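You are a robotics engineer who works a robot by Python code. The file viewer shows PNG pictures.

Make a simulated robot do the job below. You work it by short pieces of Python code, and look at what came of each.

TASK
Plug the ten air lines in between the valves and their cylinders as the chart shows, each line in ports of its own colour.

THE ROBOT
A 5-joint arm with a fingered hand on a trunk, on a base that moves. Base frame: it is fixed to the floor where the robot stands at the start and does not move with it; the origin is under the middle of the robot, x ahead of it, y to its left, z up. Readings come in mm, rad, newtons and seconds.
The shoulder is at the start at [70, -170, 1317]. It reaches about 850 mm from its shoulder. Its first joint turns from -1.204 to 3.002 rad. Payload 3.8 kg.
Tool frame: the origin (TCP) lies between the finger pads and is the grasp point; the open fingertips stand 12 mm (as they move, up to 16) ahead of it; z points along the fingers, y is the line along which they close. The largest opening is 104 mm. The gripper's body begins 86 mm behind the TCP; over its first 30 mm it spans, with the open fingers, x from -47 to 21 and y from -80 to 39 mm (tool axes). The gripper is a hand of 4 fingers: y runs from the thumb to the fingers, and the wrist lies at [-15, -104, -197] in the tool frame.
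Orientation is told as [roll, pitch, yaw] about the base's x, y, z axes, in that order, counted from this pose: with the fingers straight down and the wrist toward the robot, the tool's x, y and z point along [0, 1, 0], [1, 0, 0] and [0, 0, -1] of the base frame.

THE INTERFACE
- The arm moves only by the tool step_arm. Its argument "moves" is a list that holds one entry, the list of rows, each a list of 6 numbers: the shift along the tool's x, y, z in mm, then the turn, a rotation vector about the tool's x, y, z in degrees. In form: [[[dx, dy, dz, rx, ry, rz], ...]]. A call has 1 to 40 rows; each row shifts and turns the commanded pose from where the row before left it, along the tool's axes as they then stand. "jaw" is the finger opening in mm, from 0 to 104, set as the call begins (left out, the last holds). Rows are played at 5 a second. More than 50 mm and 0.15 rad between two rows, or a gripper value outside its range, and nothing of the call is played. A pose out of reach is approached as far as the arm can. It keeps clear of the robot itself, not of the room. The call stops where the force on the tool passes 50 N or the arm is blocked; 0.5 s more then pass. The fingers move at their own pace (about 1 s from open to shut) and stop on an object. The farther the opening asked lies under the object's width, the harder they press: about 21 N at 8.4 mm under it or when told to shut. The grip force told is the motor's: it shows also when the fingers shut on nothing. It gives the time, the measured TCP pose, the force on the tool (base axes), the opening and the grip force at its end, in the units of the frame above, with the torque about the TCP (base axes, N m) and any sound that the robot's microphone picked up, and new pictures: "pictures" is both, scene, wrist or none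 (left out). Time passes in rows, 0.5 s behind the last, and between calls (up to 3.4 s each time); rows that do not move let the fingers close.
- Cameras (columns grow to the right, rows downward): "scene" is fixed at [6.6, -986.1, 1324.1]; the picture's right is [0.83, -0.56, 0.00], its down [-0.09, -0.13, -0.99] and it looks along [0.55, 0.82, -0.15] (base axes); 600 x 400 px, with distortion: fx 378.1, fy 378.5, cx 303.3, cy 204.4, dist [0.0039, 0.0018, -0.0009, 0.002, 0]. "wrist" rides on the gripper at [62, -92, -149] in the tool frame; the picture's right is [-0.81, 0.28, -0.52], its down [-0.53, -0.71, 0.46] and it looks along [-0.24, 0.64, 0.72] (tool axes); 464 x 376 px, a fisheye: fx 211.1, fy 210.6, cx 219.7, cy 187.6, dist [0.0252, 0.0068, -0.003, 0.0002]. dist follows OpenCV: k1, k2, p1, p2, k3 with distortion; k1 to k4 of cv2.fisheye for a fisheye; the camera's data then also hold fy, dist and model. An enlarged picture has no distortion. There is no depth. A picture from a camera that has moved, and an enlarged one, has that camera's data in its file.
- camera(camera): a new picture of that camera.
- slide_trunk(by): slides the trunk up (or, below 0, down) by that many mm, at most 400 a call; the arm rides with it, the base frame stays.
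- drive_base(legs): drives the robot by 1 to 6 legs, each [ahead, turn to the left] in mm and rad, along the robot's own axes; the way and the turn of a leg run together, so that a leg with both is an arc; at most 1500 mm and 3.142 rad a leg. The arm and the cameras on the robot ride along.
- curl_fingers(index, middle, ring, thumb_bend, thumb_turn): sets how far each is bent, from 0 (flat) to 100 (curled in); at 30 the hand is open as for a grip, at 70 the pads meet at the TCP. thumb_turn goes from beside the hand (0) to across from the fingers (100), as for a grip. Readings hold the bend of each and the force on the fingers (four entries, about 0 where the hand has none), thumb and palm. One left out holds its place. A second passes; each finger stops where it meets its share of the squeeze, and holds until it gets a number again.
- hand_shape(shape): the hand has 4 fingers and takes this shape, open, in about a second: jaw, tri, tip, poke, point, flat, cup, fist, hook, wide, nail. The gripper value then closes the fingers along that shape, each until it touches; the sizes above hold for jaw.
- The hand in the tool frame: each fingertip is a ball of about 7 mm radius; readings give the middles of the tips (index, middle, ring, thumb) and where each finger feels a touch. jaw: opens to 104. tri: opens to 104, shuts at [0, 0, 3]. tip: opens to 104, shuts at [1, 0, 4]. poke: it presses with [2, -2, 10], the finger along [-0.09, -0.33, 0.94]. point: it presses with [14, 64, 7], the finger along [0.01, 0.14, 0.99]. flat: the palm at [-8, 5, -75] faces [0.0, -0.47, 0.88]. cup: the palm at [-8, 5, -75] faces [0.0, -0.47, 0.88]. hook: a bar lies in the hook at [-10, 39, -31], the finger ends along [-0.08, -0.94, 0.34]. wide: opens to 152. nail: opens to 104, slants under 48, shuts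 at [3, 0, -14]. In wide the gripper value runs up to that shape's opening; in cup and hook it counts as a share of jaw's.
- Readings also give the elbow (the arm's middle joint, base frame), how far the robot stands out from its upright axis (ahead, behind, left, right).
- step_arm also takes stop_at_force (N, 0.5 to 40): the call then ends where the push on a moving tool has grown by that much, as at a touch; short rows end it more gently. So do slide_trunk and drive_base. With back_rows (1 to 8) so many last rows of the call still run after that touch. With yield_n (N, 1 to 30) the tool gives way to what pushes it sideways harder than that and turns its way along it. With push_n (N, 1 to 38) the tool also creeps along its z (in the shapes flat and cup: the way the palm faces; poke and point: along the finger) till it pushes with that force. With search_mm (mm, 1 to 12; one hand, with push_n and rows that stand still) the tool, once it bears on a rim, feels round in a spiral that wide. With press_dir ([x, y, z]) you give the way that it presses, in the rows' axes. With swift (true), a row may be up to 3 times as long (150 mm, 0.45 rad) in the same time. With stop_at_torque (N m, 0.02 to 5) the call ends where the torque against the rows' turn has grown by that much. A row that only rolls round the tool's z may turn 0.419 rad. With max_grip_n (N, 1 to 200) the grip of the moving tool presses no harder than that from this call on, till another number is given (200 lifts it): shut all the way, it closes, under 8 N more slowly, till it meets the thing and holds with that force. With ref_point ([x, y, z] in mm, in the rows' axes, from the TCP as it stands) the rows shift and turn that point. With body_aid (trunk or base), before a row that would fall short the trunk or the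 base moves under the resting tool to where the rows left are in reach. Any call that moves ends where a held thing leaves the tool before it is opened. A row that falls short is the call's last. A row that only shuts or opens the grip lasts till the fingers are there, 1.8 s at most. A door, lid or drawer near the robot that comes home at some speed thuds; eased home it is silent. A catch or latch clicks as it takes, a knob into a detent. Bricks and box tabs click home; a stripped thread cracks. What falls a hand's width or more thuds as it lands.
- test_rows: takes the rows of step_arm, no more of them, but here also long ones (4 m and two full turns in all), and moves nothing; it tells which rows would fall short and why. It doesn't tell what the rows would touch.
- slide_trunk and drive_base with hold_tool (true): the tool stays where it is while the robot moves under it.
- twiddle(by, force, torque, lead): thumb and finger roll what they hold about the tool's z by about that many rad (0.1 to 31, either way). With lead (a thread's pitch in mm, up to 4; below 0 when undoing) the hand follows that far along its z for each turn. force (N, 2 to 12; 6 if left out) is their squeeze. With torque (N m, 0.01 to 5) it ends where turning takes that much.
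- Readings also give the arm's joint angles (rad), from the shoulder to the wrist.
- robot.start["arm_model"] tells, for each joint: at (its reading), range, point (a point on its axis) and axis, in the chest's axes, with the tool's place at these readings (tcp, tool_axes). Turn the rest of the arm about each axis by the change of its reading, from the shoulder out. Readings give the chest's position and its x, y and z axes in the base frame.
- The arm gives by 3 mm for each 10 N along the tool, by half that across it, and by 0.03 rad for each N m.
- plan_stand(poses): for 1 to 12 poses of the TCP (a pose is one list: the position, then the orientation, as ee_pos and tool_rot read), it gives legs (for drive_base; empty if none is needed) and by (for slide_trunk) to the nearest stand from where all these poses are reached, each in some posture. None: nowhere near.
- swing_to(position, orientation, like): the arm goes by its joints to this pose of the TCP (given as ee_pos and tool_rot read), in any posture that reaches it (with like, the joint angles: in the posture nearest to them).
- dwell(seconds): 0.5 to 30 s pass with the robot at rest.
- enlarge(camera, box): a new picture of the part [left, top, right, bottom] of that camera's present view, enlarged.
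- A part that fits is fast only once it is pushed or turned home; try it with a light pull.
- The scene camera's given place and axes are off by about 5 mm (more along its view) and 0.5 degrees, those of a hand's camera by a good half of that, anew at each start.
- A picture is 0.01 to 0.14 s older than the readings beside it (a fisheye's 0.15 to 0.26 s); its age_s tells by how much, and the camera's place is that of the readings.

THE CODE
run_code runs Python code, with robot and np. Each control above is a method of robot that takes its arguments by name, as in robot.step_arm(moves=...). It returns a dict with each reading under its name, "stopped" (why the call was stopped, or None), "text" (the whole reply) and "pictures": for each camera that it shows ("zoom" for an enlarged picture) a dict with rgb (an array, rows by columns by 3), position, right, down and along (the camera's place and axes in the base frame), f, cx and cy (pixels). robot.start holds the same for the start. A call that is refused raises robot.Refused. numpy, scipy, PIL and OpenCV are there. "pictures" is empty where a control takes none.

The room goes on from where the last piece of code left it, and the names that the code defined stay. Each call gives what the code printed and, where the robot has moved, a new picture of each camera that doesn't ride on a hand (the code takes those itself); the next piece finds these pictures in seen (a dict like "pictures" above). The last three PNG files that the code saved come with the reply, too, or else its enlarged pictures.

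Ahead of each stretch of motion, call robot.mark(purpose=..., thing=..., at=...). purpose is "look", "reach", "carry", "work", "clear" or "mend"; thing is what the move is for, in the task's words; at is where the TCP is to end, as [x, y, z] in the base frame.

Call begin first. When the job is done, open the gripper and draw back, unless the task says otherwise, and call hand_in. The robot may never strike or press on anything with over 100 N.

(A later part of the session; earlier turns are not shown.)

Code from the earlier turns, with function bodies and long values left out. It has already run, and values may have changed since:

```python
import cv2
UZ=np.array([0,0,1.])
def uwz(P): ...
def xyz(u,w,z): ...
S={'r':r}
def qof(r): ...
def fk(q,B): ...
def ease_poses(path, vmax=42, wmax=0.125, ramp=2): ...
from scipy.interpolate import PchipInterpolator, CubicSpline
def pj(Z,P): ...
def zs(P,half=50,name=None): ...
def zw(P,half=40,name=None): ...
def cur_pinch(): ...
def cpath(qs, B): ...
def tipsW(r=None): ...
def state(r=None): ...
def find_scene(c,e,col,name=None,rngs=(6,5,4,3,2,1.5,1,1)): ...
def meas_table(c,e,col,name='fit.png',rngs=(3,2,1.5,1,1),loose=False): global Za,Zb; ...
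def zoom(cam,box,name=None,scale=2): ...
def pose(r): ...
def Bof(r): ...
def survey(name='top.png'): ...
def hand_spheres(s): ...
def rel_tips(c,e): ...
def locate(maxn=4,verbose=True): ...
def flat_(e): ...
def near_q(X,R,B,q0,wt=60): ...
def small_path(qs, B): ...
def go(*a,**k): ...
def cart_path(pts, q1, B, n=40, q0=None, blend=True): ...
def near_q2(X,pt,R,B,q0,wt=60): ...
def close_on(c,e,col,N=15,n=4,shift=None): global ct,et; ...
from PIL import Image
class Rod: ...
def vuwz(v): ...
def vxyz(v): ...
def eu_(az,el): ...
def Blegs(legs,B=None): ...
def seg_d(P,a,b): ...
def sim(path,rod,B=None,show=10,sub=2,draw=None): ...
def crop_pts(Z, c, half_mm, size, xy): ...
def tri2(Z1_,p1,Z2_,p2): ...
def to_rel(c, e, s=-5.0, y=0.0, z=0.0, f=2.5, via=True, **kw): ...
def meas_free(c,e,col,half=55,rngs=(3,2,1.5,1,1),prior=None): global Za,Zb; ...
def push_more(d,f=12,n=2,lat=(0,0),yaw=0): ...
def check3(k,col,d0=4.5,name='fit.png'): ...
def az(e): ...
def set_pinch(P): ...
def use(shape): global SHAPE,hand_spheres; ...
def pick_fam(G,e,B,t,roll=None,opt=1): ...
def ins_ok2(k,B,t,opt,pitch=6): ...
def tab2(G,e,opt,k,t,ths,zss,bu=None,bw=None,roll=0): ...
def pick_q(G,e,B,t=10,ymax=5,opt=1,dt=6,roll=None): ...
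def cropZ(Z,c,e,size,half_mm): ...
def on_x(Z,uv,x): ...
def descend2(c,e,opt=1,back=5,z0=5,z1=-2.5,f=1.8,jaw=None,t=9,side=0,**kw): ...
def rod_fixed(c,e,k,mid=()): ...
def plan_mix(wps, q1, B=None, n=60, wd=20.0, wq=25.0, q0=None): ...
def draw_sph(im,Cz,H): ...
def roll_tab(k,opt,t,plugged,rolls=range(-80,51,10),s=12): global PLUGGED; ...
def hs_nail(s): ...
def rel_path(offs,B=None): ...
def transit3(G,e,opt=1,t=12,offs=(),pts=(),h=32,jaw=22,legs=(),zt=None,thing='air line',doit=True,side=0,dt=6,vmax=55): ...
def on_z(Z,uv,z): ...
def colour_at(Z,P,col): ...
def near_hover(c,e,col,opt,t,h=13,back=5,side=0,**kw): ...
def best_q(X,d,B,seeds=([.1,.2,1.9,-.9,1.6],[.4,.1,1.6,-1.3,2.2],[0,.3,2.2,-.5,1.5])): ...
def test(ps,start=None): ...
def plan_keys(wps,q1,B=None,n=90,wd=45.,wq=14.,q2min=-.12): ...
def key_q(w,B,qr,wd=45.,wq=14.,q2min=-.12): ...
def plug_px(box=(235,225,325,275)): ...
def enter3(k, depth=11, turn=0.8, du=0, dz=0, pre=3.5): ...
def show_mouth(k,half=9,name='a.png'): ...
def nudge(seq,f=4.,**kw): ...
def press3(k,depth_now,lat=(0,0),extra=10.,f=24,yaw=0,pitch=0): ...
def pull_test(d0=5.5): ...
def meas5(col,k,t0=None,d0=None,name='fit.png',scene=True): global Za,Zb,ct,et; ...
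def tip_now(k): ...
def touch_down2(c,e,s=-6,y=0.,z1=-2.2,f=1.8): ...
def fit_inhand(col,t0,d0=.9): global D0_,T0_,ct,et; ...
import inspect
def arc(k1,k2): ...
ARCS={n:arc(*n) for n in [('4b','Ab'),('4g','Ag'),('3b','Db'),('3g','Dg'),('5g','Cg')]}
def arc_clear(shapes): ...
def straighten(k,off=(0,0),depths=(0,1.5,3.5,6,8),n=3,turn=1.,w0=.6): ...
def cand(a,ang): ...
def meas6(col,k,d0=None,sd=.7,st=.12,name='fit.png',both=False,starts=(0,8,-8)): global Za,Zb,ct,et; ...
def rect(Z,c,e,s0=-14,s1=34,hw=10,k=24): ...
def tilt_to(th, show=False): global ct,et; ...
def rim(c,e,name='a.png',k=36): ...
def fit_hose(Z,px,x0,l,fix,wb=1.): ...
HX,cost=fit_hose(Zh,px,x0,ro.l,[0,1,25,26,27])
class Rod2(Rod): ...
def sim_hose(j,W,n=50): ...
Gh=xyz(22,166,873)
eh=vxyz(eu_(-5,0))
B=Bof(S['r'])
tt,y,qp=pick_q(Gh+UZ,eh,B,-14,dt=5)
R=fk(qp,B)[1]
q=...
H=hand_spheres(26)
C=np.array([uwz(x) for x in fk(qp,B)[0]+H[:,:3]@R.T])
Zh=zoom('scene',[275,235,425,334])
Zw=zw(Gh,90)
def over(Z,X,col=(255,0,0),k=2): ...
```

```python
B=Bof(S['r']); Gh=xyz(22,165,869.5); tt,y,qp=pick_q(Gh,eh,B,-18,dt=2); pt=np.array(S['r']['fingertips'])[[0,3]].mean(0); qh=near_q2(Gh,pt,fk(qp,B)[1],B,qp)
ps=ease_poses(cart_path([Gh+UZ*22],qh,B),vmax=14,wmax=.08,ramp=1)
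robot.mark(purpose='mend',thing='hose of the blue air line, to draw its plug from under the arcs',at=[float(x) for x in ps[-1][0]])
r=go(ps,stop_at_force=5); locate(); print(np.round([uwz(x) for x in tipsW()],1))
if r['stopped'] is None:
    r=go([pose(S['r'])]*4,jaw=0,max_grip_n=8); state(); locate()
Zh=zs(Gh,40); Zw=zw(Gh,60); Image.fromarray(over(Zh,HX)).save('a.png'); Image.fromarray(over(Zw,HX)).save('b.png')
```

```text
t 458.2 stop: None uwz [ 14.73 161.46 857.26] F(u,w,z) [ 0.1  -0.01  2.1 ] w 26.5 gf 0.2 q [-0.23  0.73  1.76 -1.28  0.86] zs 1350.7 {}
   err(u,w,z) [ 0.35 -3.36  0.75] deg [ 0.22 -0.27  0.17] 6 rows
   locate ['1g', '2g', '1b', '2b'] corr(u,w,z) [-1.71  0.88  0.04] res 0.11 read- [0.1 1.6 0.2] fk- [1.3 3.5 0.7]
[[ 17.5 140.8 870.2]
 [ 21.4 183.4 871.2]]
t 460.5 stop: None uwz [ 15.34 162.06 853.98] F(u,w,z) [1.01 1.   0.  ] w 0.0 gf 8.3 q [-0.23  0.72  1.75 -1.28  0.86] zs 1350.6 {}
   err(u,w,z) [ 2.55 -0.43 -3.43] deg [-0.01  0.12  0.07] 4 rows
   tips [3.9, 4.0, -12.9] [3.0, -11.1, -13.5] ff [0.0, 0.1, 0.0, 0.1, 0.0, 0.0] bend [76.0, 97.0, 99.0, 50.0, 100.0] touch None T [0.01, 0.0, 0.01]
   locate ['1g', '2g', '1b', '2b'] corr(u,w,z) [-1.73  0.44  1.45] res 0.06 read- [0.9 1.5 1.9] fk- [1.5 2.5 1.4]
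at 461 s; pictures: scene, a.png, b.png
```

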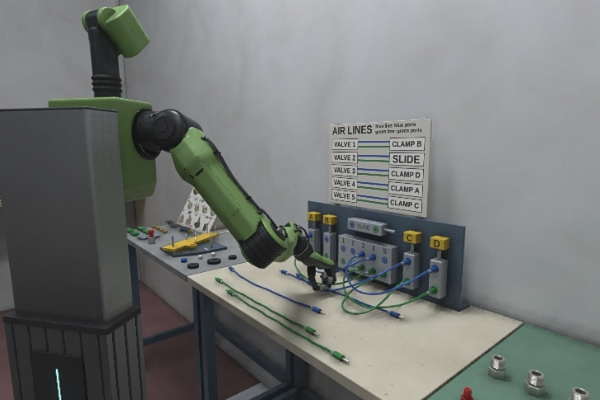

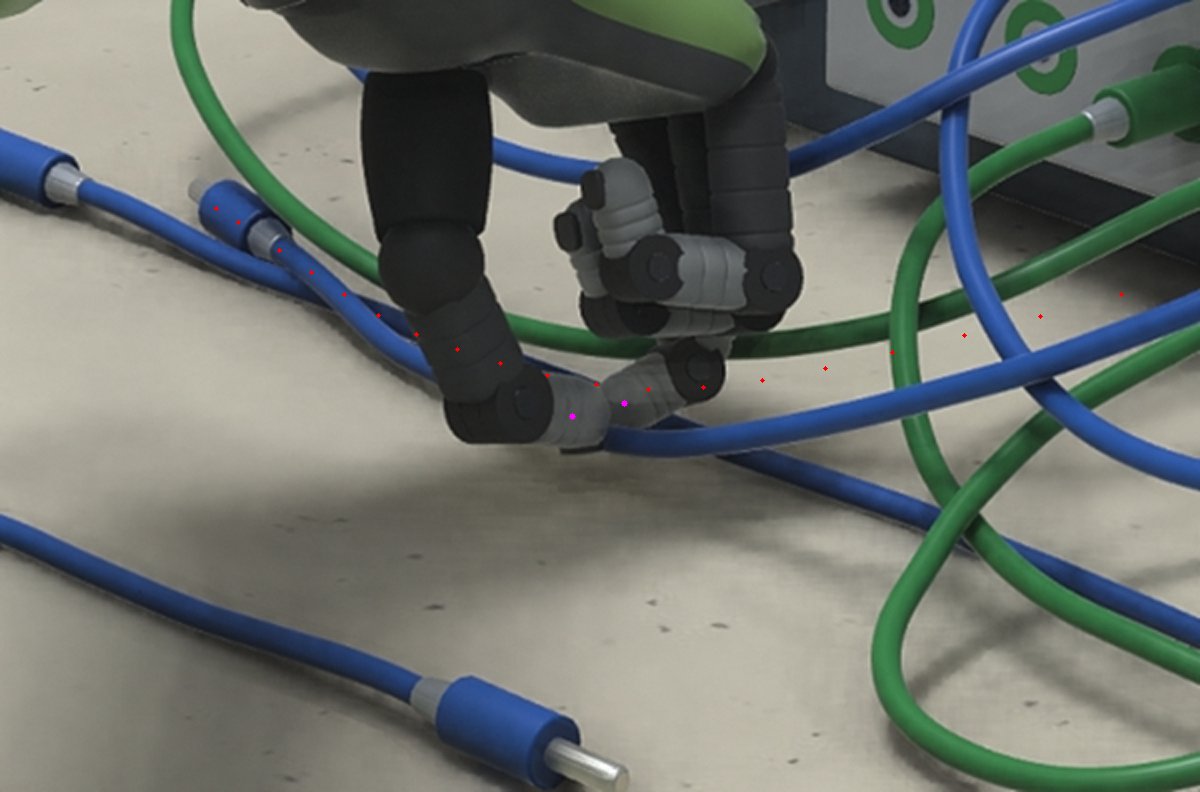

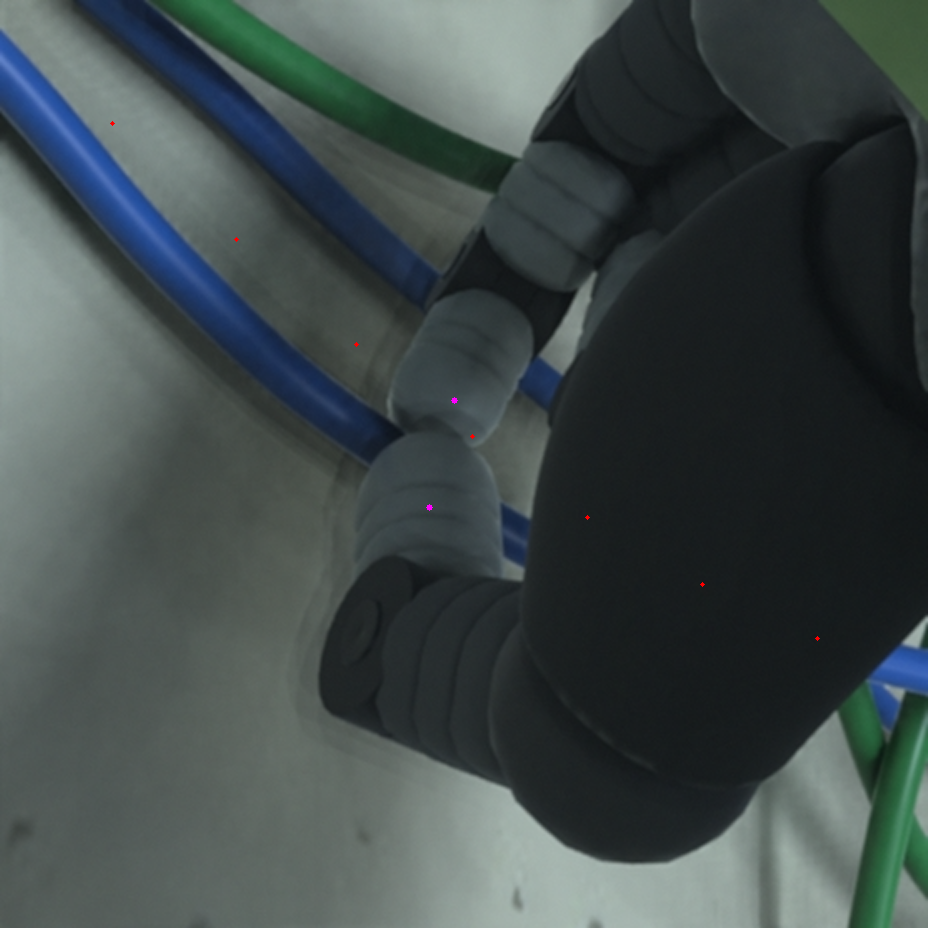

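```python
B=Bof(S['r']); q=near_q(cur_pinch()+vxyz([1,4,0]),pose(S['r'])[1],B,qof(S['r']))
r=go(small_path([q],B)*3,jaw=22); state(); locate(); print(np.round([uwz(x) for x in tipsW()],1))
Zh=zs(Gh,30); Zw=zw(Gh,50); Image.fromarray(over(Zh,HX)).save('a.png'); Image.fromarray(over(Zw,HX)).save('b.png')
```

```text
t 461.6 stop: None uwz [ 14.65 166.68 854.2 ] F(u,w,z) [ 0.02  1.1  -0.3 ] w 25.3 gf 0.1 q [-0.24  0.72  1.77 -1.28  0.87] zs 1350.6 {}
   err(u,w,z) [ 0.05  0.01 -1.13] deg [-0.   -0.15  0.27] 3 rows
   tips [2.1, 21.4, -13.4] [3.1, -19.5, -14.7] ff [0.0, 0.0, 0.0, 0.0, 0.0, 0.1] bend [71.0, 93.0, 95.0, 50.0, 100.0] touch None T [-0.02, -0.02, 0.04]
   locate ['1g', '2g', '1b', '2b'] corr(u,w,z) [-1.   -0.17  0.69] res 0.05 read- [0.1 2.4 1.7] fk- [0.7 2.  1. ]
[[ 18.6 144.9 866.8]
 [ 22.5 185.6 867.7]]
at 462 s; pictures: scene, a.png, b.png
```

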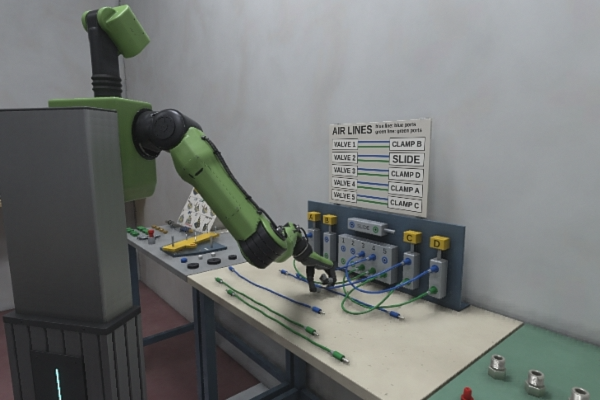

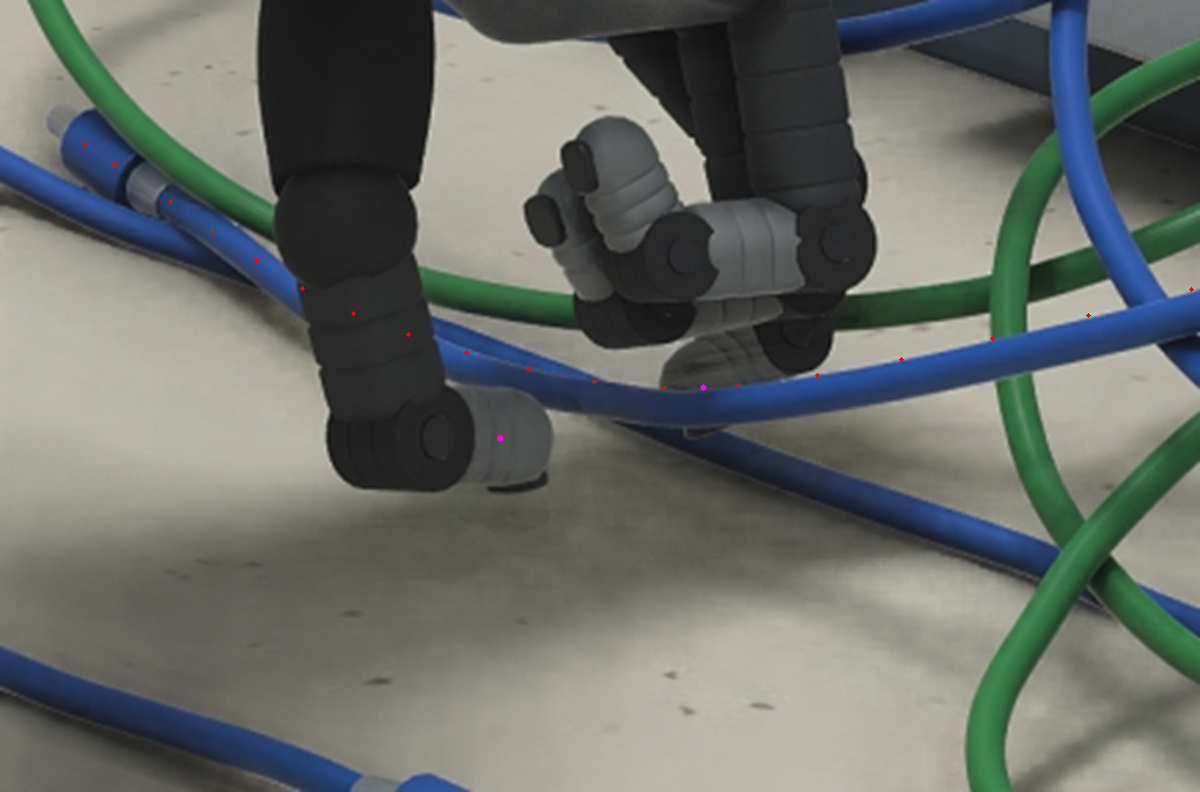

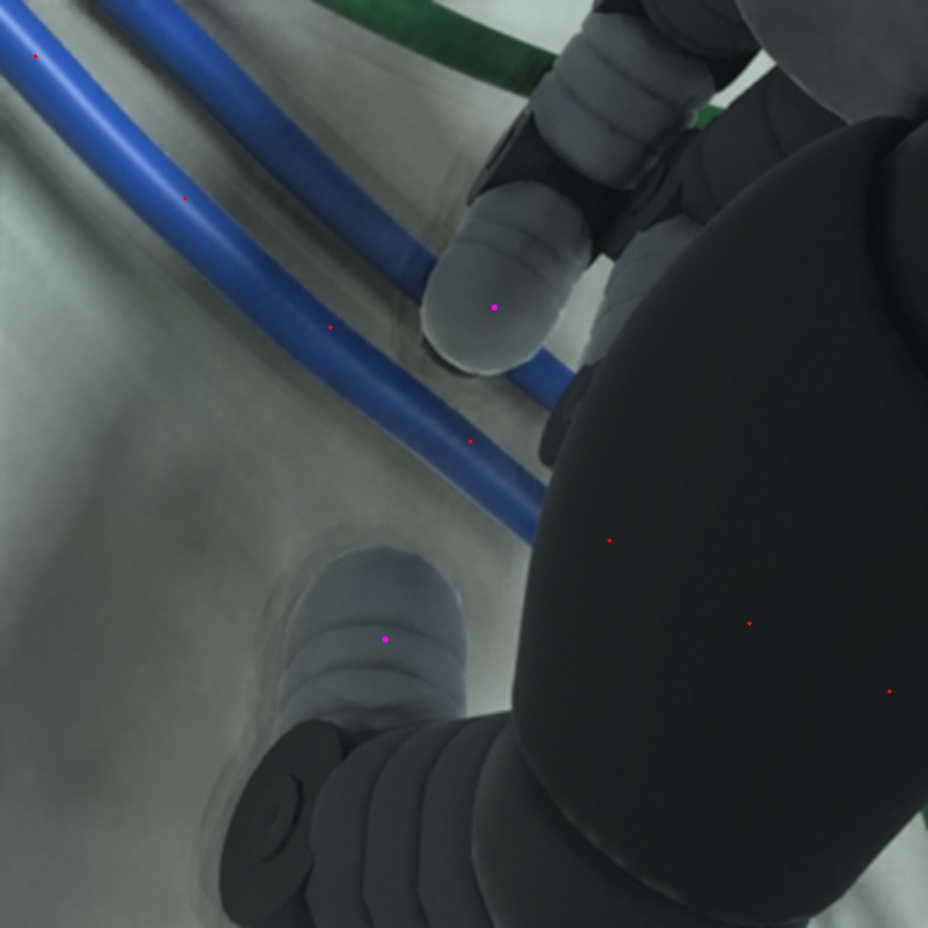

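```python
src=inspect.getsource(Rod.step).replace("def step(s,c,e,it=25):","def step2(s,c,e,j,X,it=25):").replace("            pen=ZT","            g[j]+=300*(x[j]-X); H[3*j:3*j+3,3*j:3*j+3]+=300*np.eye(3)\n            pen=ZT")
import textwrap; exec(textwrap.dedent(src)); Rod.step2=step2
def sim_cage(j,W,n=40):
    ro=Rod(HX[:-1],EI=3.5e6); ro.x=HX.copy(); K=np.array([HX[j]]+list(W),float); d=np.r_[0,np.cumsum(np.linalg.norm(np.diff(K,axis=0),axis=1))]; f=PchipInterpolator(d/d[-1],K); sh=[]
    for i,s_ in enumerate(np.linspace(0,1,n)):
        ro.step2(HX[0],np.array([0,-1.,0]),j,f(s_),it=25); sh.append(ro.x[12:].copy())
        if i%4==0 or i==n-1: print('  ',np.round(f(s_)).astype(int).tolist(),'far',ro.far(),'front z',int(ro.x[-1][2]))
    for _ in range(4): ro.step(HX[0],np.array([0,-1.,0]))
    print('   let go',ro.far()); arc_clear(sh[n//6:])
for j in (17,16):
    sim_cage(j,[(12,188,900),(5,200,960),(8,198,1010),(5,198,960),(5,198,885)])
```

```text
[22, 165, 872] far ([186, 131, 856], -15) front z 856
   [14, 184, 892] far ([173, 141, 858], -20) front z 855
   [9, 193, 917] far ([162, 150, 860], -20) front z 855
   [6, 199, 945] far ([148, 162, 863], -19) front z 856
   [6, 200, 976] far ([131, 178, 865], -14) front z 856
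   [8, 198, 1007] far ([104, 203, 870], 0) front z 858
   [7, 198, 998] far ([107, 211, 868], 10) front z 855
   [5, 198, 962] far ([141, 212, 864], 8) front z 855
   [5, 198, 934] far ([157, 212, 862], 6) front z 855
   [5, 198, 906] far ([166, 213, 859], 5) front z 855
   [5, 198, 885] far ([169, 214, 857], 4) front z 855
   let go ([169, 214, 856], 4)
   arcs 4bAb:45@9 4gAg:15@2 3bDb:22@0 3gDg:38@33 5gCg:41@33
   [5, 167, 876] far ([186, 131, 856], -15) front z 856
   [12, 186, 896] far ([184, 135, 857], -24) front z 855
   [10, 195, 921] far ([177, 145, 860], -25) front z 855
   [6, 199, 949] far ([165, 161, 862], -22) front z 855
   [6, 200, 980] far ([150, 182, 865], -15) front z 856
   [8, 198, 1009] far ([124, 218, 867], 4) front z 856
   [7, 198, 996] far ([131, 222, 867], 7) front z 855
   [5, 198, 961] far ([160, 228, 864], 10) front z 855
   [5, 198, 933] far ([173, 231, 861], 9) front z 855
   [5, 198, 906] far ([180, 233, 858], 8) front z 855
   [5, 198, 885] far ([182, 233, 856], 7) front z 855
   let go ([173, 232, 856], 10)
   arcs 4bAb:48@8 4gAg:17@1 3bDb:22@0 3gDg:34@33 5gCg:40@33
at 462 s; pictures: none, as the robot has not moved
```

```python
B=Bof(S['r']); q=near_q(cur_pinch()+vxyz([1,2,-5.5]),pose(S['r'])[1],B,qof(S['r'])); ps=small_path([q],B)
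r=go(ps*2,stop_at_force=4); print(np.round([uwz(x) for x in tipsW()],1))
r=go(ps*3,jaw=0,max_grip_n=8); state(); locate(); print(np.round([uwz(x) for x in tipsW()],1))
Zh=zs(Gh,30); Zw=zw(Gh,50); Image.fromarray(over(Zh,HX)).save('a.png'); Image.fromarray(over(Zw,HX)).save('b.png')
```

```text
t 462.5 stop: None uwz [ 17.57 168.94 848.54] F(u,w,z) [ 0.48  0.75 -0.3 ] w 23.1 gf 0.1 q [-0.24  0.71  1.76 -1.27  0.86] zs 1350.7 {}
   err(u,w,z) [ 2.89  0.21 -0.75] deg [ 0.03  0.11 -0.17] 2 rows
[[ 22.3 149.7 861.2]
 [ 26.4 187.8 861.7]]
t 463.6 stop: None uwz [ 14.51 169.42 848.33] F(u,w,z) [-0.08  0.21  0.2 ] w 2.0 gf 0.1 q [-0.25  0.72  1.76 -1.27  0.87] zs 1350.6 {}
   err(u,w,z) [-0.17  0.69 -0.96] deg [-0.12 -0.14 -0.22] 3 rows
   tips [4.4, 5.6, -12.8] [2.2, -10.9, -14.6] ff [0.0, 0.0, 0.0, 0.1, 0.0, 0.0] bend [76.0, 93.0, 95.0, 50.0, 100.0] touch None T [-0.02, -0.03, -0.05]
   locate ['1g', '2g', '1b', '2b'] corr(u,w,z) [-2.19 -0.23  1.13] res 0.06 read- [1.6 1.7 0.5] fk- [1.2 1.9 1.6]
[[ 20.1 163.2 860.2]
 [ 19.6 179.7 862.6]]
at 464 s; pictures: scene, a.png, b.png
```

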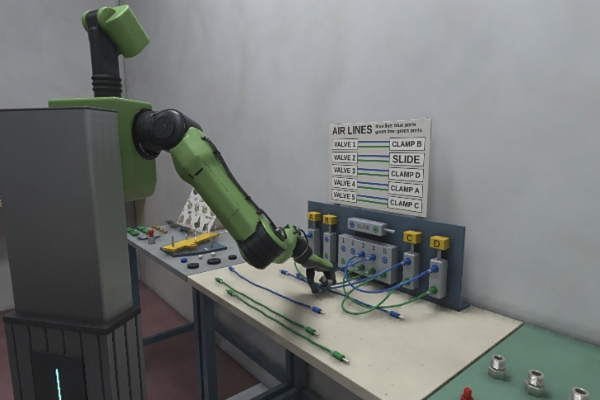

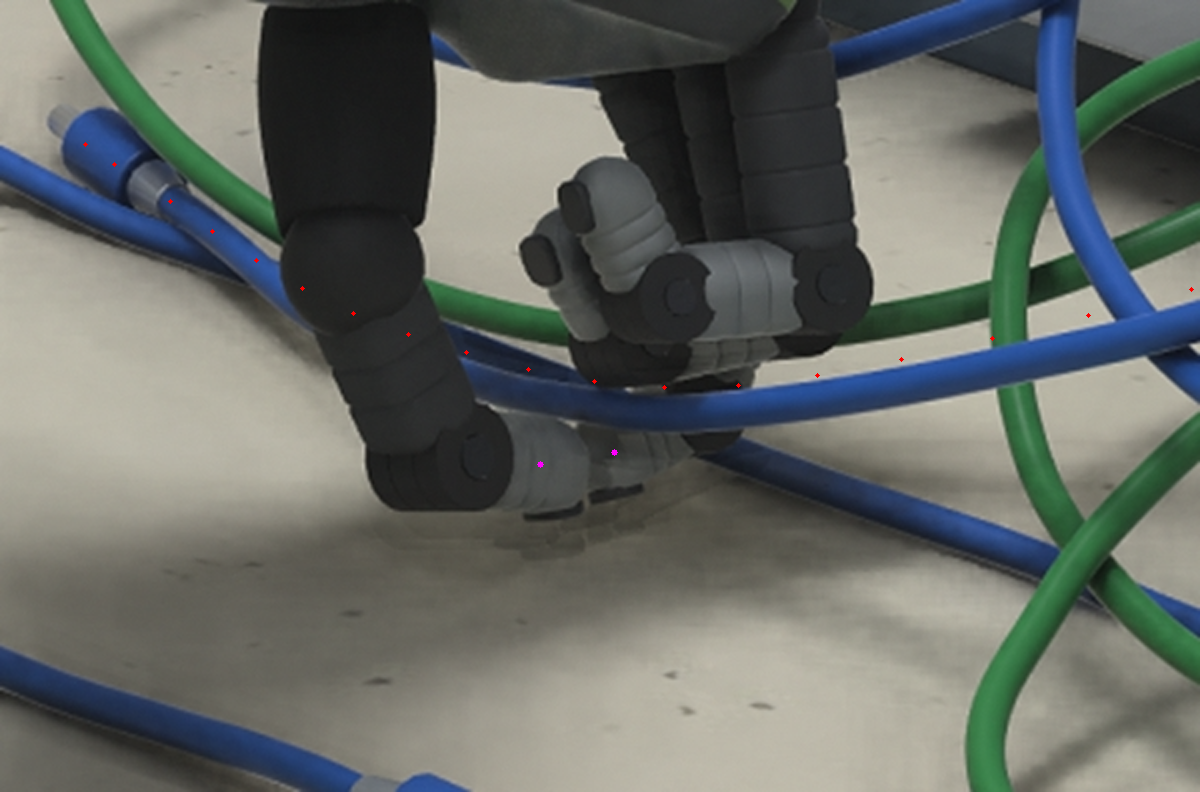

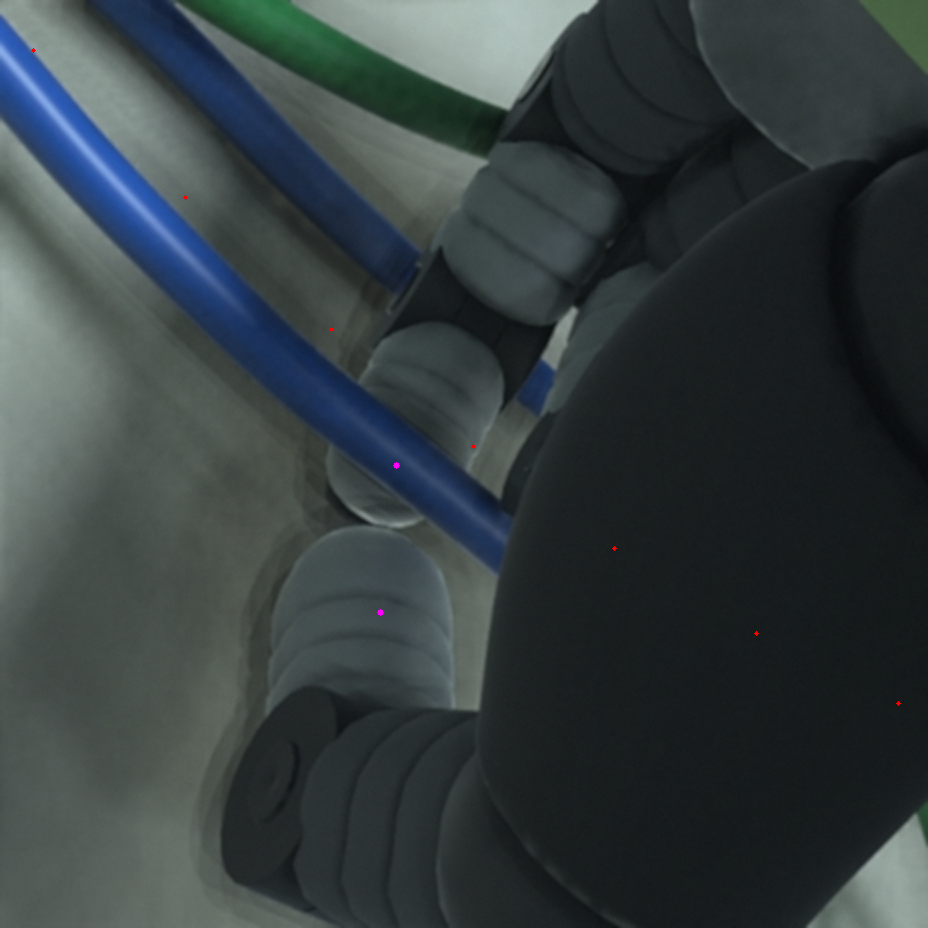

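```python
def pinch_path(W,R=None,n=40):
    B=Bof(S['r']); K=np.array([cur_pinch()]+[xyz(*w) for w in W]); d=np.r_[0,np.cumsum(np.linalg.norm(np.diff(K,axis=0),axis=1))]; f=PchipInterpolator(d/d[-1],K); R=pose(S['r'])[1] if R is None else R; q=qof(S['r']); qs=[]
    for s_ in np.linspace(0,1,n): q=near_q(f(s_),R,B,q); qs.append(q)
    return small_path(qs,B)
pth=pinch_path([(12,192,892),(5,204,952),(8,202,1002)]); ps=ease_poses(pth,vmax=20,wmax=.08,ramp=2); print(test(ps))
r=go(ps); state(); locate(); Zs=survey()
Zh=zoom('scene',[265,215,415,314]); Image.fromarray(over(Zh,[])).save('a.png')
```

```text
every row is in reach
fingertips at the last pose, as now bent (base frame): [[673.0, -76.0, 1004.0], [659.0, -73.0, 1037.0], [654.0, -84.0, 1052.0], [659.0, -77.0, 1003.0]]
t 466.2 stop: None uwz [  1.3  200.95 991.81] F(u,w,z) [ 0.09  0.8  -0.2 ] w 0.0 gf 8.4 q [-0.39  1.02  2.24 -1.73  1.09] zs 1350.6 {}
   err(u,w,z) [1.81 0.19 0.89] deg [-0.14  0.07  0.34] 10 rows
   tips [4.3, 3.0, -13.2] [2.6, -5.5, -14.0] ff [0.0, 0.0, 0.0, 0.1, 0.0, 0.0] bend [76.0, 100.0, 100.0, 53.0, 100.0] touch None T [-0.01, -0.02, 0.02]
   locate ['Sb', '2b', '1b', 'Sg'] corr(u,w,z) [-0.95  0.83  1.02] res 0.06 read- [0.6 0.8 1. ] fk- [1.3 1.7 0.8]
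at 467 s; pictures: scene, top.png, a.png
```

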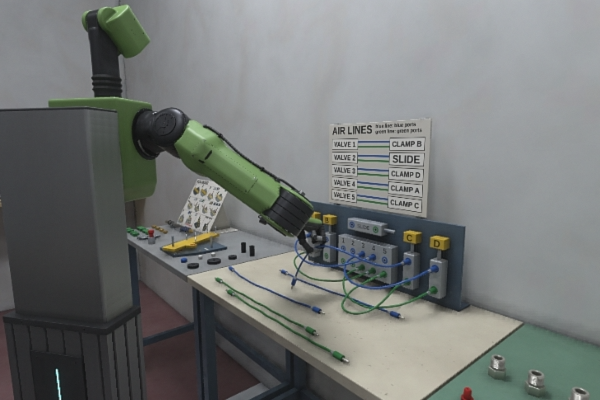

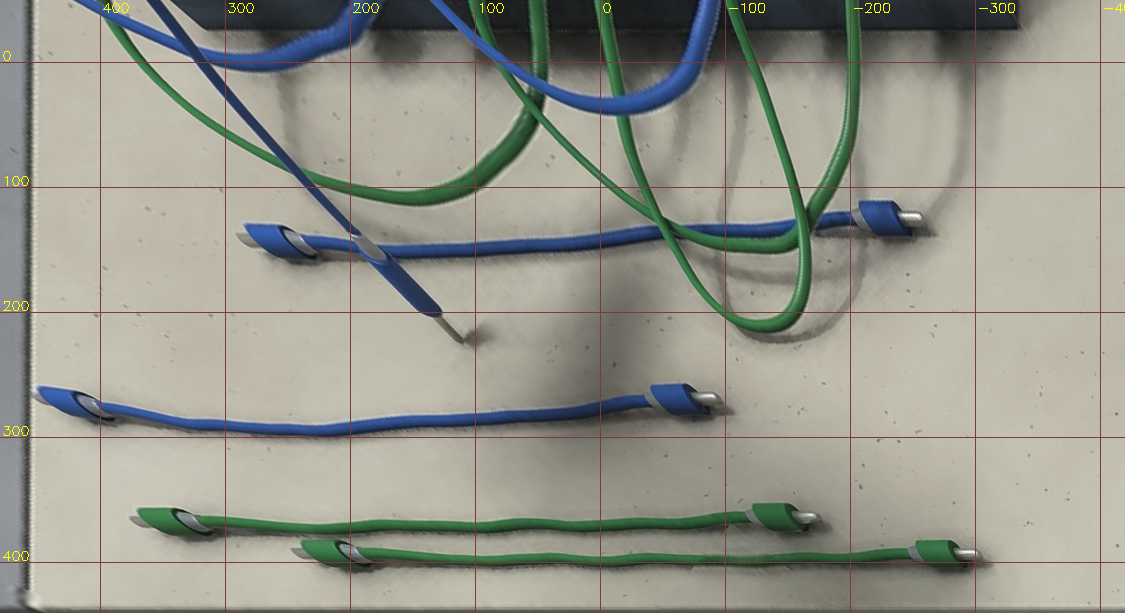

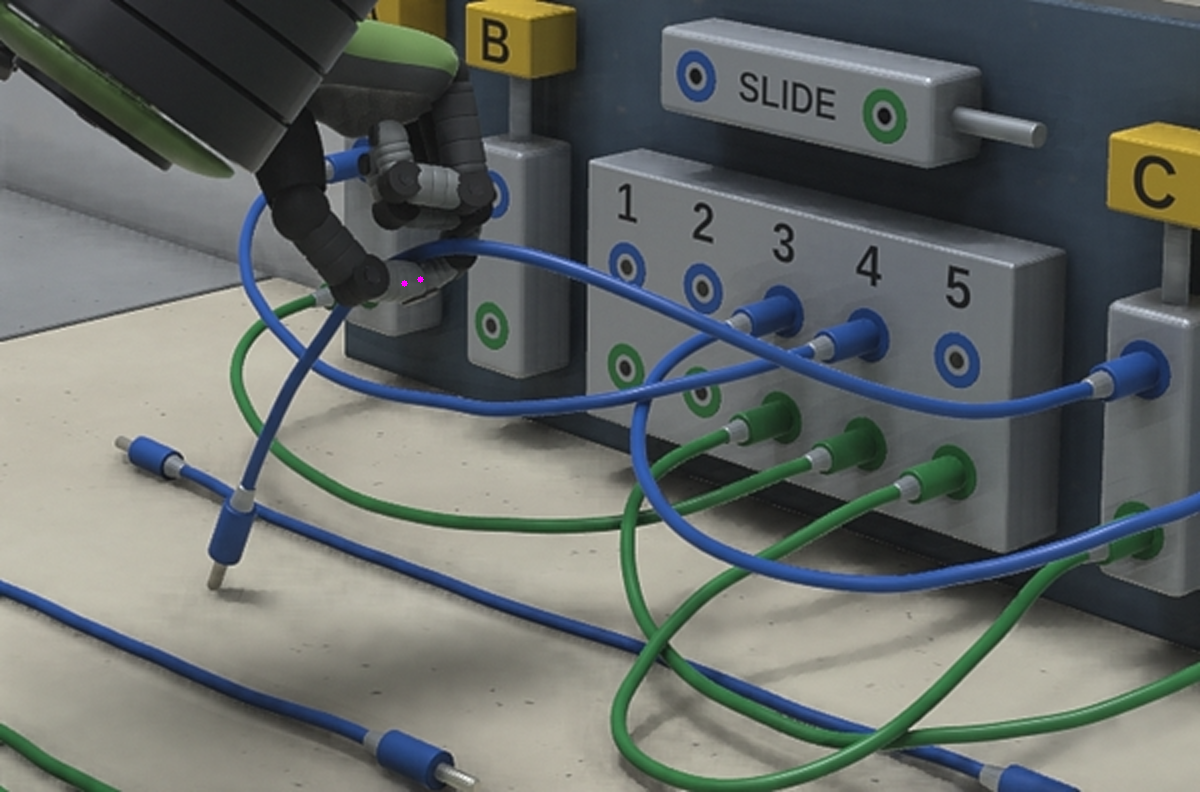

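```python
pth=pinch_path([(-8,212,965),(-14,220,920),(-10,220,885)]); ps=ease_poses(pth,vmax=18,wmax=.08,ramp=2); print(test(ps))
r=go(ps); state(); locate(); Zs=survey()
Zh=zoom('scene',[265,225,415,324]); Image.fromarray(over(Zh,[])).save('a.png')
```

```text
every row is in reach
fingertips at the last pose, as now bent (base frame): [[657.0, -98.0, 884.0], [651.0, -92.0, 931.0], [650.0, -105.0, 944.0], [648.0, -99.0, 885.0]]
t 468.8 stop: None uwz [-16.29 220.13 871.64] F(u,w,z) [-0.02 -0.2   0.4 ] w 0.0 gf 7.8 q [-0.45  0.84  1.96 -1.38  1.04] zs 1350.7 {}
   err(u,w,z) [ 1.12 -0.19 -1.48] deg [-0.21  0.1  -0.22] 9 rows
   tips [4.3, 3.0, -13.2] [2.6, -5.5, -14.0] ff [0.1, 0.0, 0.0, 0.0, 0.1, 0.0] bend [76.0, 100.0, 100.0, 53.0, 100.0] touch None T [0.02, 0.01, 0.01]
   locate ['2g', '2b', '1g', '1b'] corr(u,w,z) [-1.47 -0.84  2.85] res 0.07 read- [ 0.9  2.  -2.3] fk- [ 0.6  2.3 -1.6]
at 469 s; pictures: scene, top.png, a.png
```

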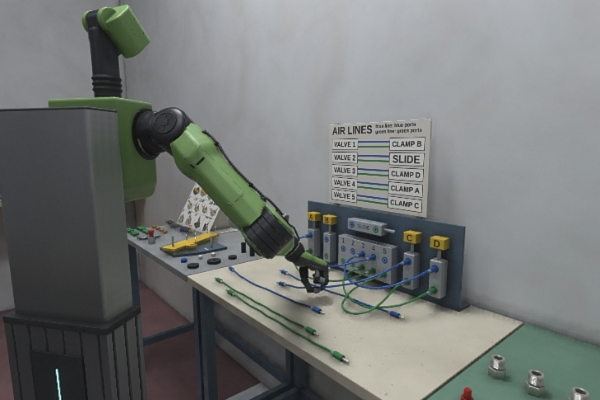

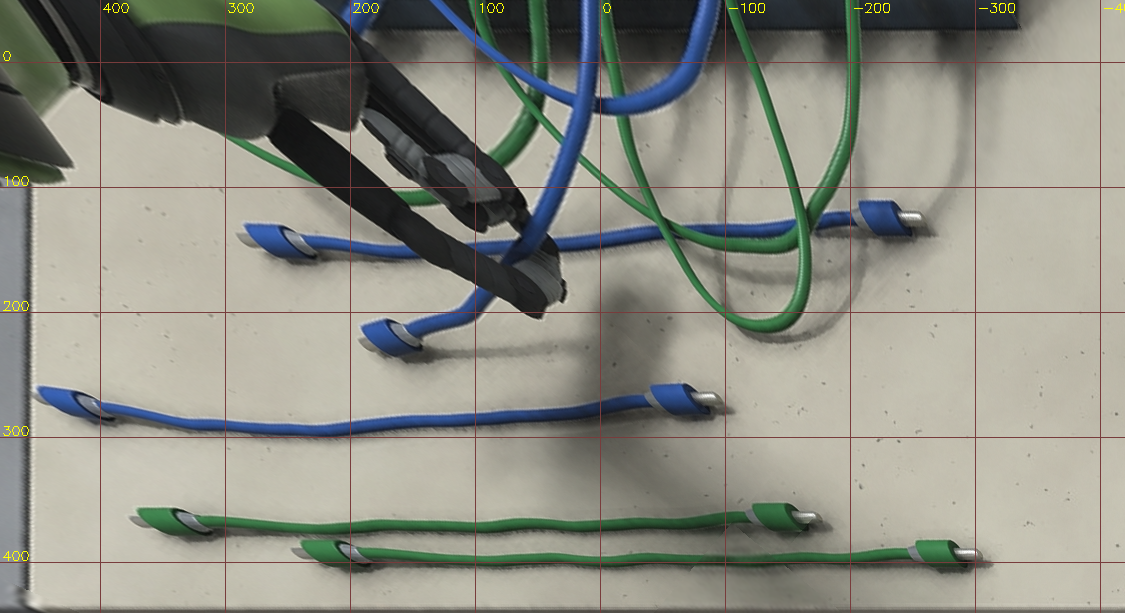

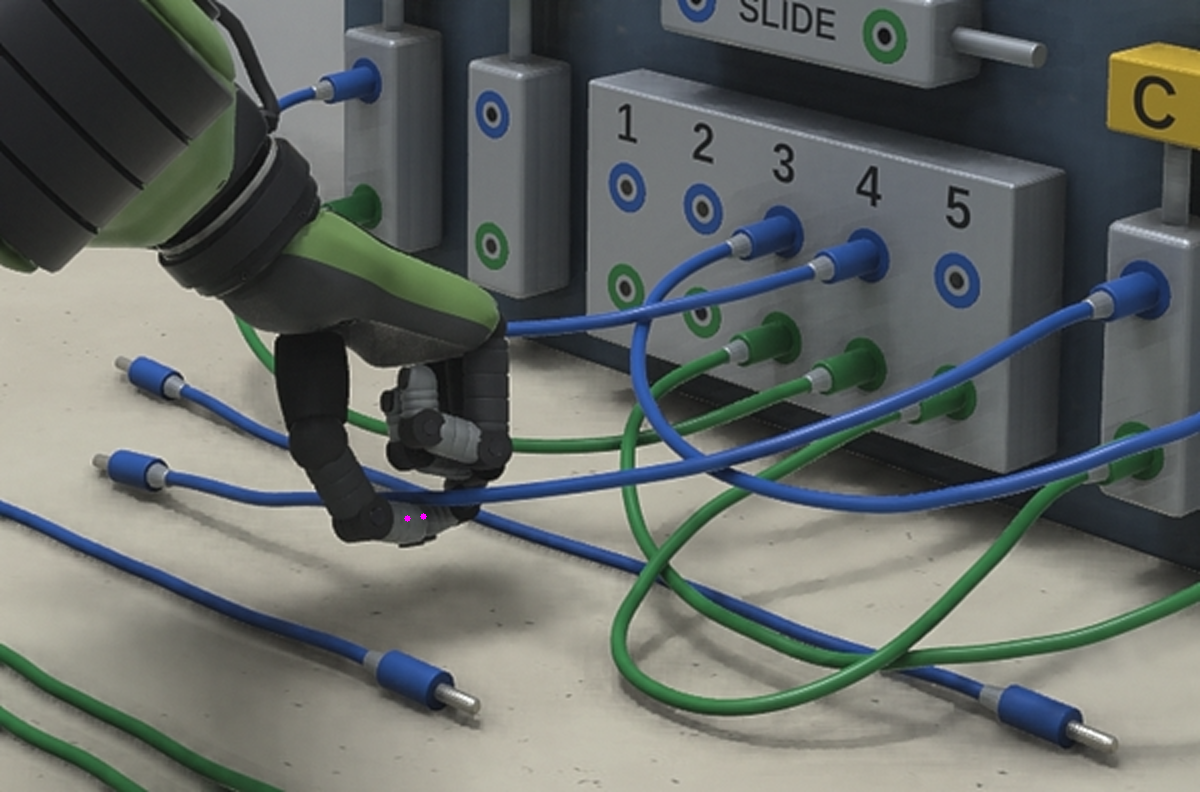

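```python
c,e,Z=find_scene(xyz(158,227,857),vxyz(eu_(3,-5)),'b'); print(az(e))
B=Bof(S['r']); qr=rel_path([(0,-6,0),(0,-9,6),(6,-10,25),(25,-8,48)]); pth=cpath(qr,B)
robot.mark(purpose='clear',thing='hose of the blue air line',at=[float(x) for x in pth[-1][0]])
r=go([pose(S['r'])]*2+ease_poses(pth,vmax=18,ramp=1),jaw=28,max_grip_n=200); locate()
c,e,Z=find_scene(c,e,'b',name='fit.png'); print(az(e))
transit3(c-6*flat_(e),flat_(e),1,14,pts=[(90,218,925)],h=32,jaw=21,doit=False,dt=3)
```

```text
fit c [628.85  70.72 856.09] uwz [162.26 223.12 856.09] e(u,w,z) [0.989, -0.036, -0.146] n [68] med 0.0 sd [0.41 0.72 0.3  0.46 0.24]
-2.1
t 471.2 stop: None uwz [  9.89 210.78 919.39] F(u,w,z) [ 0.09 -0.11  0.3 ] w 28.1 gf 0.2 q [-0.37  0.85  2.08 -1.57  1.  ] zs 1350.6 {}
   err(u,w,z) [ 3.1  -0.2  -3.43] deg [ 0.25 -0.06 -0.05] 7 rows
   locate ['2b', '1b', '2g', '1g'] corr(u,w,z) [-3.24 -1.2  -0.03] res 0.05 read- [0.1 2.4 3.2] fk- [0.3 3.7 1.9]
  fit c [624.52  63.55 856.04] uwz [155.6  228.21 856.04] e(u,w,z) [1.0, 0.01, -0.014] n [73] med 0.09 sd [0.43 0.75 0.32 0.39 0.26]
0.6
   pick t 11.0 yaw -9.1 [-0.31  0.51  1.94 -1.09  1.15] base [178. 748.] 43.2
    [[14, 210, 931], [39, 212, 930], [63, 215, 928], [86, 217, 926], [108, 221, 919], [128, 224, 907], [147, 228, 890], [150, 228, 888]]
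min clr wall 155 table 34 plugs 99
sweep clr [175.  34.  99.] from [150. 228. 874.] to [150. 228. 874.]
   Q [-0.37  0.55  2.04 -1.57  1.  ] [-0.32  0.85  2.13 -1.19  1.18] elbow z 1064
at 471 s; pictures: scene, fit.png
```

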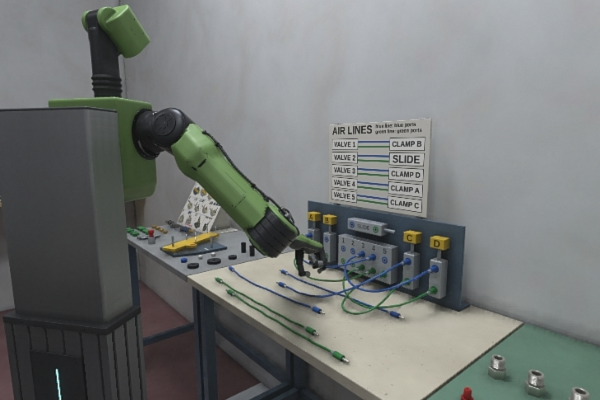

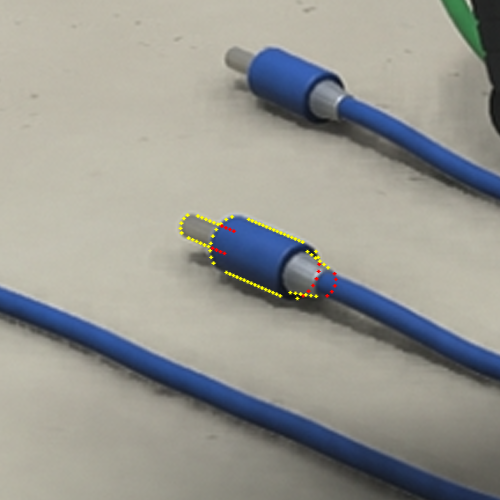

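```python
for t in (7,10,13): tab2(None,None,1,'5b',t,[15,20,25],[1350])
```

```text
5b t 7                     1350
th  15                      .|.
th  20                      .|.
th  25         .|r19 e0.6 c2/-9
5b t 10                     1350
th  15                      .|.
th  20        .|r23 e0.5 c10/-1
th  25         .|r18 e0.7 c7/-1
5b t 13                     1350
th  15                      .|.
th  20         .|r22 e0.6 c10/7
th  25          .|r17 e0.8 c7/7
at 471 s; pictures: none, as the robot has not moved
```

```python
G=c-6*flat_(e); b=uwz(np.r_[Bof(S['r'])[:2],0])[:2]
for dth,fwd in ((0,0),(0,-50),(0,50),(-22,0),(-22,50),(-28,0),(-28,50),(-28,90),(-35,60),(-35,120)):
    row=[]
    for z in (1350,1400):
        B=Blegs([(fwd,np.radians(dth))]); B[3]=z; s_=pick_fam(G+UZ,flat_(e),B,16,0,1); row.append(('y%3.0f'%s_[0][0] if s_ else '.')+'|'+ins_ok2('5b',B,13,1))
    print(dth,fwd,np.round(uwz(np.r_[B[:2],0])[:2]),row)
```

```text
0 0 [178. 748.] ['y-12|r-3 e1.0 c-3/-3', 'y -8|r-0 e0.9 c-2/-2']
0 -50 [148. 788.] ['y-13|r5 e0.7 c-0/0', 'y-10|r8 e0.4 c1/2']
0 50 [208. 708.] ['y -8|r-11 e1.2 c-4/-4', 'y -5|r-7 e1.1 c-4/-4']
-22 0 [178. 748.] ['y -9|r21 e0.7 c9/7', 'y -8|.']
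-22 50 [200. 703.] ['y-10|r16 e1.1 c6/6', 'y-10|r17 e0.9 c7/7']
-28 0 [178. 748.] ['y -7|.', 'y -7|.']
-28 50 [198. 702.] ['y -9|r21 e1.0 c9/7', 'y -9|r22 e0.8 c10/7']
-28 90 [213. 666.] ['y-10|r18 e1.2 c7/7', 'y-10|r19 e1.1 c8/7']
-35 60 [198. 692.] ['y -7|r27 e0.9 c13/7', 'y -8|r27 e0.7 c13/7']
-35 120 [218. 636.] ['y-10|r22 e1.3 c10/7', 'y-11|r23 e1.1 c11/7']
at 471 s; pictures: none, as the robot has not moved
```

```python
transit3(c-6*flat_(e),flat_(e),1,15,pts=[(90,218,925)],h=30,jaw=21,dt=0,thing='other plug of the blue air line')
c,e=meas_table(c,e,'b'); print(az(e),rel_tips(c,e).round(1).tolist())
```

```text
pick t 15.0 yaw -11.7 [-0.34  0.52  1.94 -1.04  1.24] base [178. 748.] 43.2
    [[14, 210, 931], [40, 212, 930], [64, 215, 928], [87, 217, 925], [108, 221, 919], [128, 224, 906], [147, 228, 888], [150, 228, 886]]
min clr wall 155 table 32 plugs 99
sweep clr [175.  32.  99.] from [151. 227. 872.] to [151. 227. 872.]
   Q [-0.37  0.56  2.03 -1.57  1.  ] [-0.35  0.85  2.14 -1.13  1.28] elbow z 1068
t 472.8 stop: None uwz [153.6  227.23 871.96] F(u,w,z) [ 0.08  0.7  -0.3 ] w 20.7 gf 0.1 q [-0.35  0.56  2.03 -1.13  1.28] zs 1350.7 {}
   err(u,w,z) [ 3.05 -0.13 -0.1 ] deg [-0.18 -0.07  0.35] 6 rows
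   locate ['Bg', 'Bb', '1g', '1b'] corr(u,w,z) [-2.67 -0.21  0.7 ] res 0.12 read- [-0.5  2.5  0.9] fk- [0.5 3.1 1.2]
  fit c [624.07  62.19 856.43] uwz [154.29 228.8  856.43] e(u,w,z) [0.999, 0.031, -0.005] n [71, 49] med 0.09 sd [0.12 0.15 0.11 0.28 0.25]
1.8 [[-8.3, -19.2, 30.3], [-1.4, 16.4, 31.3]]
at 473 s; pictures: scene, fit.png
```

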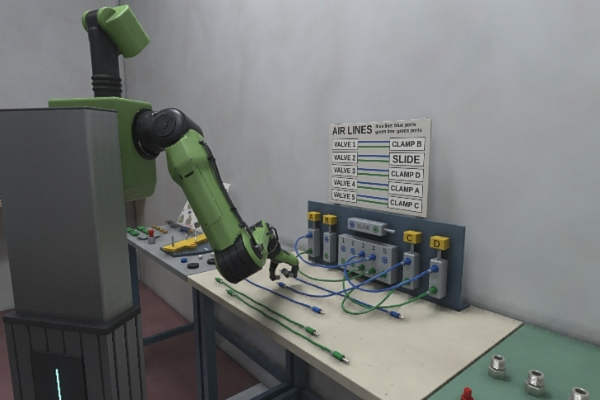

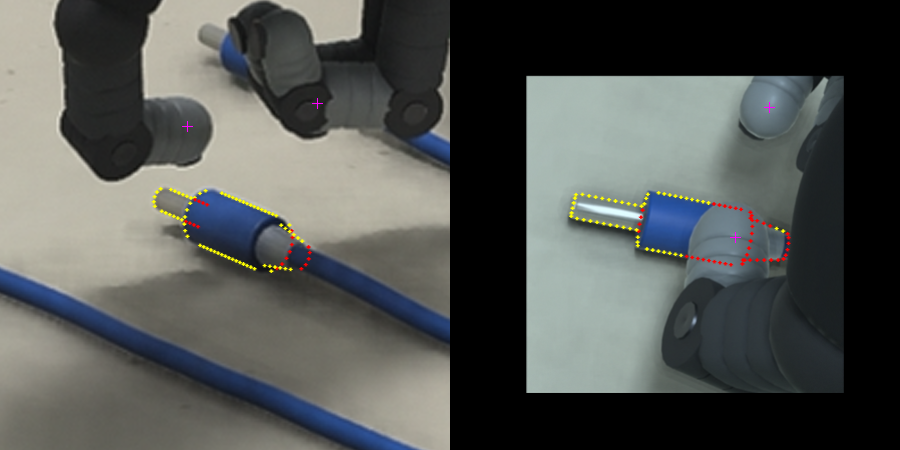

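```python
T=touch_down2(c,e,s=-5.5,z1=-3)
if abs(T[:,1].mean())<3 and T[:,2].mean()<3.5:
    c,e=close_on(c,e,'b',N=16); T0_=pose(S['r'])[1][2,0]; print(T0_)
```

```text
t 475.8 stop: stopped in row 13: the force on the tool changed by as much as was asked; the commanded pose now lies on the row's line, as far along as the tool got uwz [152.14 230.83 841.86] F(u,w,z) [-0.04 -0.4   0.4 ] w 21.1 gf 0.0 q [-0.35  0.52  1.94 -1.03  1.25] zs 1350.6 {}
   err(u,w,z) [2.3  1.98 2.22] deg [ 0.37 -0.15 -0.23] 13 rows
   tips [3.2, 18.5, -13.3] [2.3, -17.7, -15.3] ff [0.0, 0.0, 0.0, 0.1, 0.8, 0.1] bend [72.0, 93.0, 95.0, 50.0, 100.0] touch [None, None, None, [-1.9, -21.4, -6.6]] T [0.01, 0.01, 0.02]
   locate ['Bb', '1g', '1b', '2g'] corr(u,w,z) [-1.42 -1.07  0.36] res 0.08 read- [-0.2  1.9  2.5] fk- [0.8 1.7 1.4]
   tips [[-8.0, -16.7, -0.7], [-1.4, 18.9, 1.1]]
t 477.9 stop: None uwz [152.52 228.67 842.89] F(u,w,z) [ 0.54  0.34 -0.1 ] w 9.6 gf 7.5 q [-0.35  0.52  1.94 -1.03  1.24] zs 1350.7 {}
   err(u,w,z) [ 1.88 -1.28  0.75] deg [-0.09 -0.17  0.23] 4 rows
   tips [3.0, 10.9, -14.0] [3.5, -13.6, -13.9] ff [5.5, 0.1, 0.0, 0.0, 5.5, 0.0] bend [74.0, 100.0, 100.0, 50.0, 100.0] touch [[2.9, 6.0, -13.9], None, None, [3.8, -8.1, -14.3]] T [0.03, 0.0, -0.01]
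   locate ['Bb', '1g', '1b', '2g'] corr(u,w,z) [-2.08  0.47 -0.66] res 0.07 read- [0.  3.1 2.9] fk- [1.1 2.1 2.1]
  fit c [621.68  63.16 857.6 ] uwz [155.52 231.07 857.6 ] e(u,w,z) [0.992, -0.09, -0.087] n [30, 65] med 0.09 sd [0.15 0.09 0.17 0.31 0.39]
   s,y,d [-5.  -0.7 -1.7] et [ 0.93 -0.1   0.34] [[-6.4, -12.9, -1.8], [-3.5, 11.4, -1.5]]
0.2595948670192499
at 478 s; pictures: scene, fit.png
```

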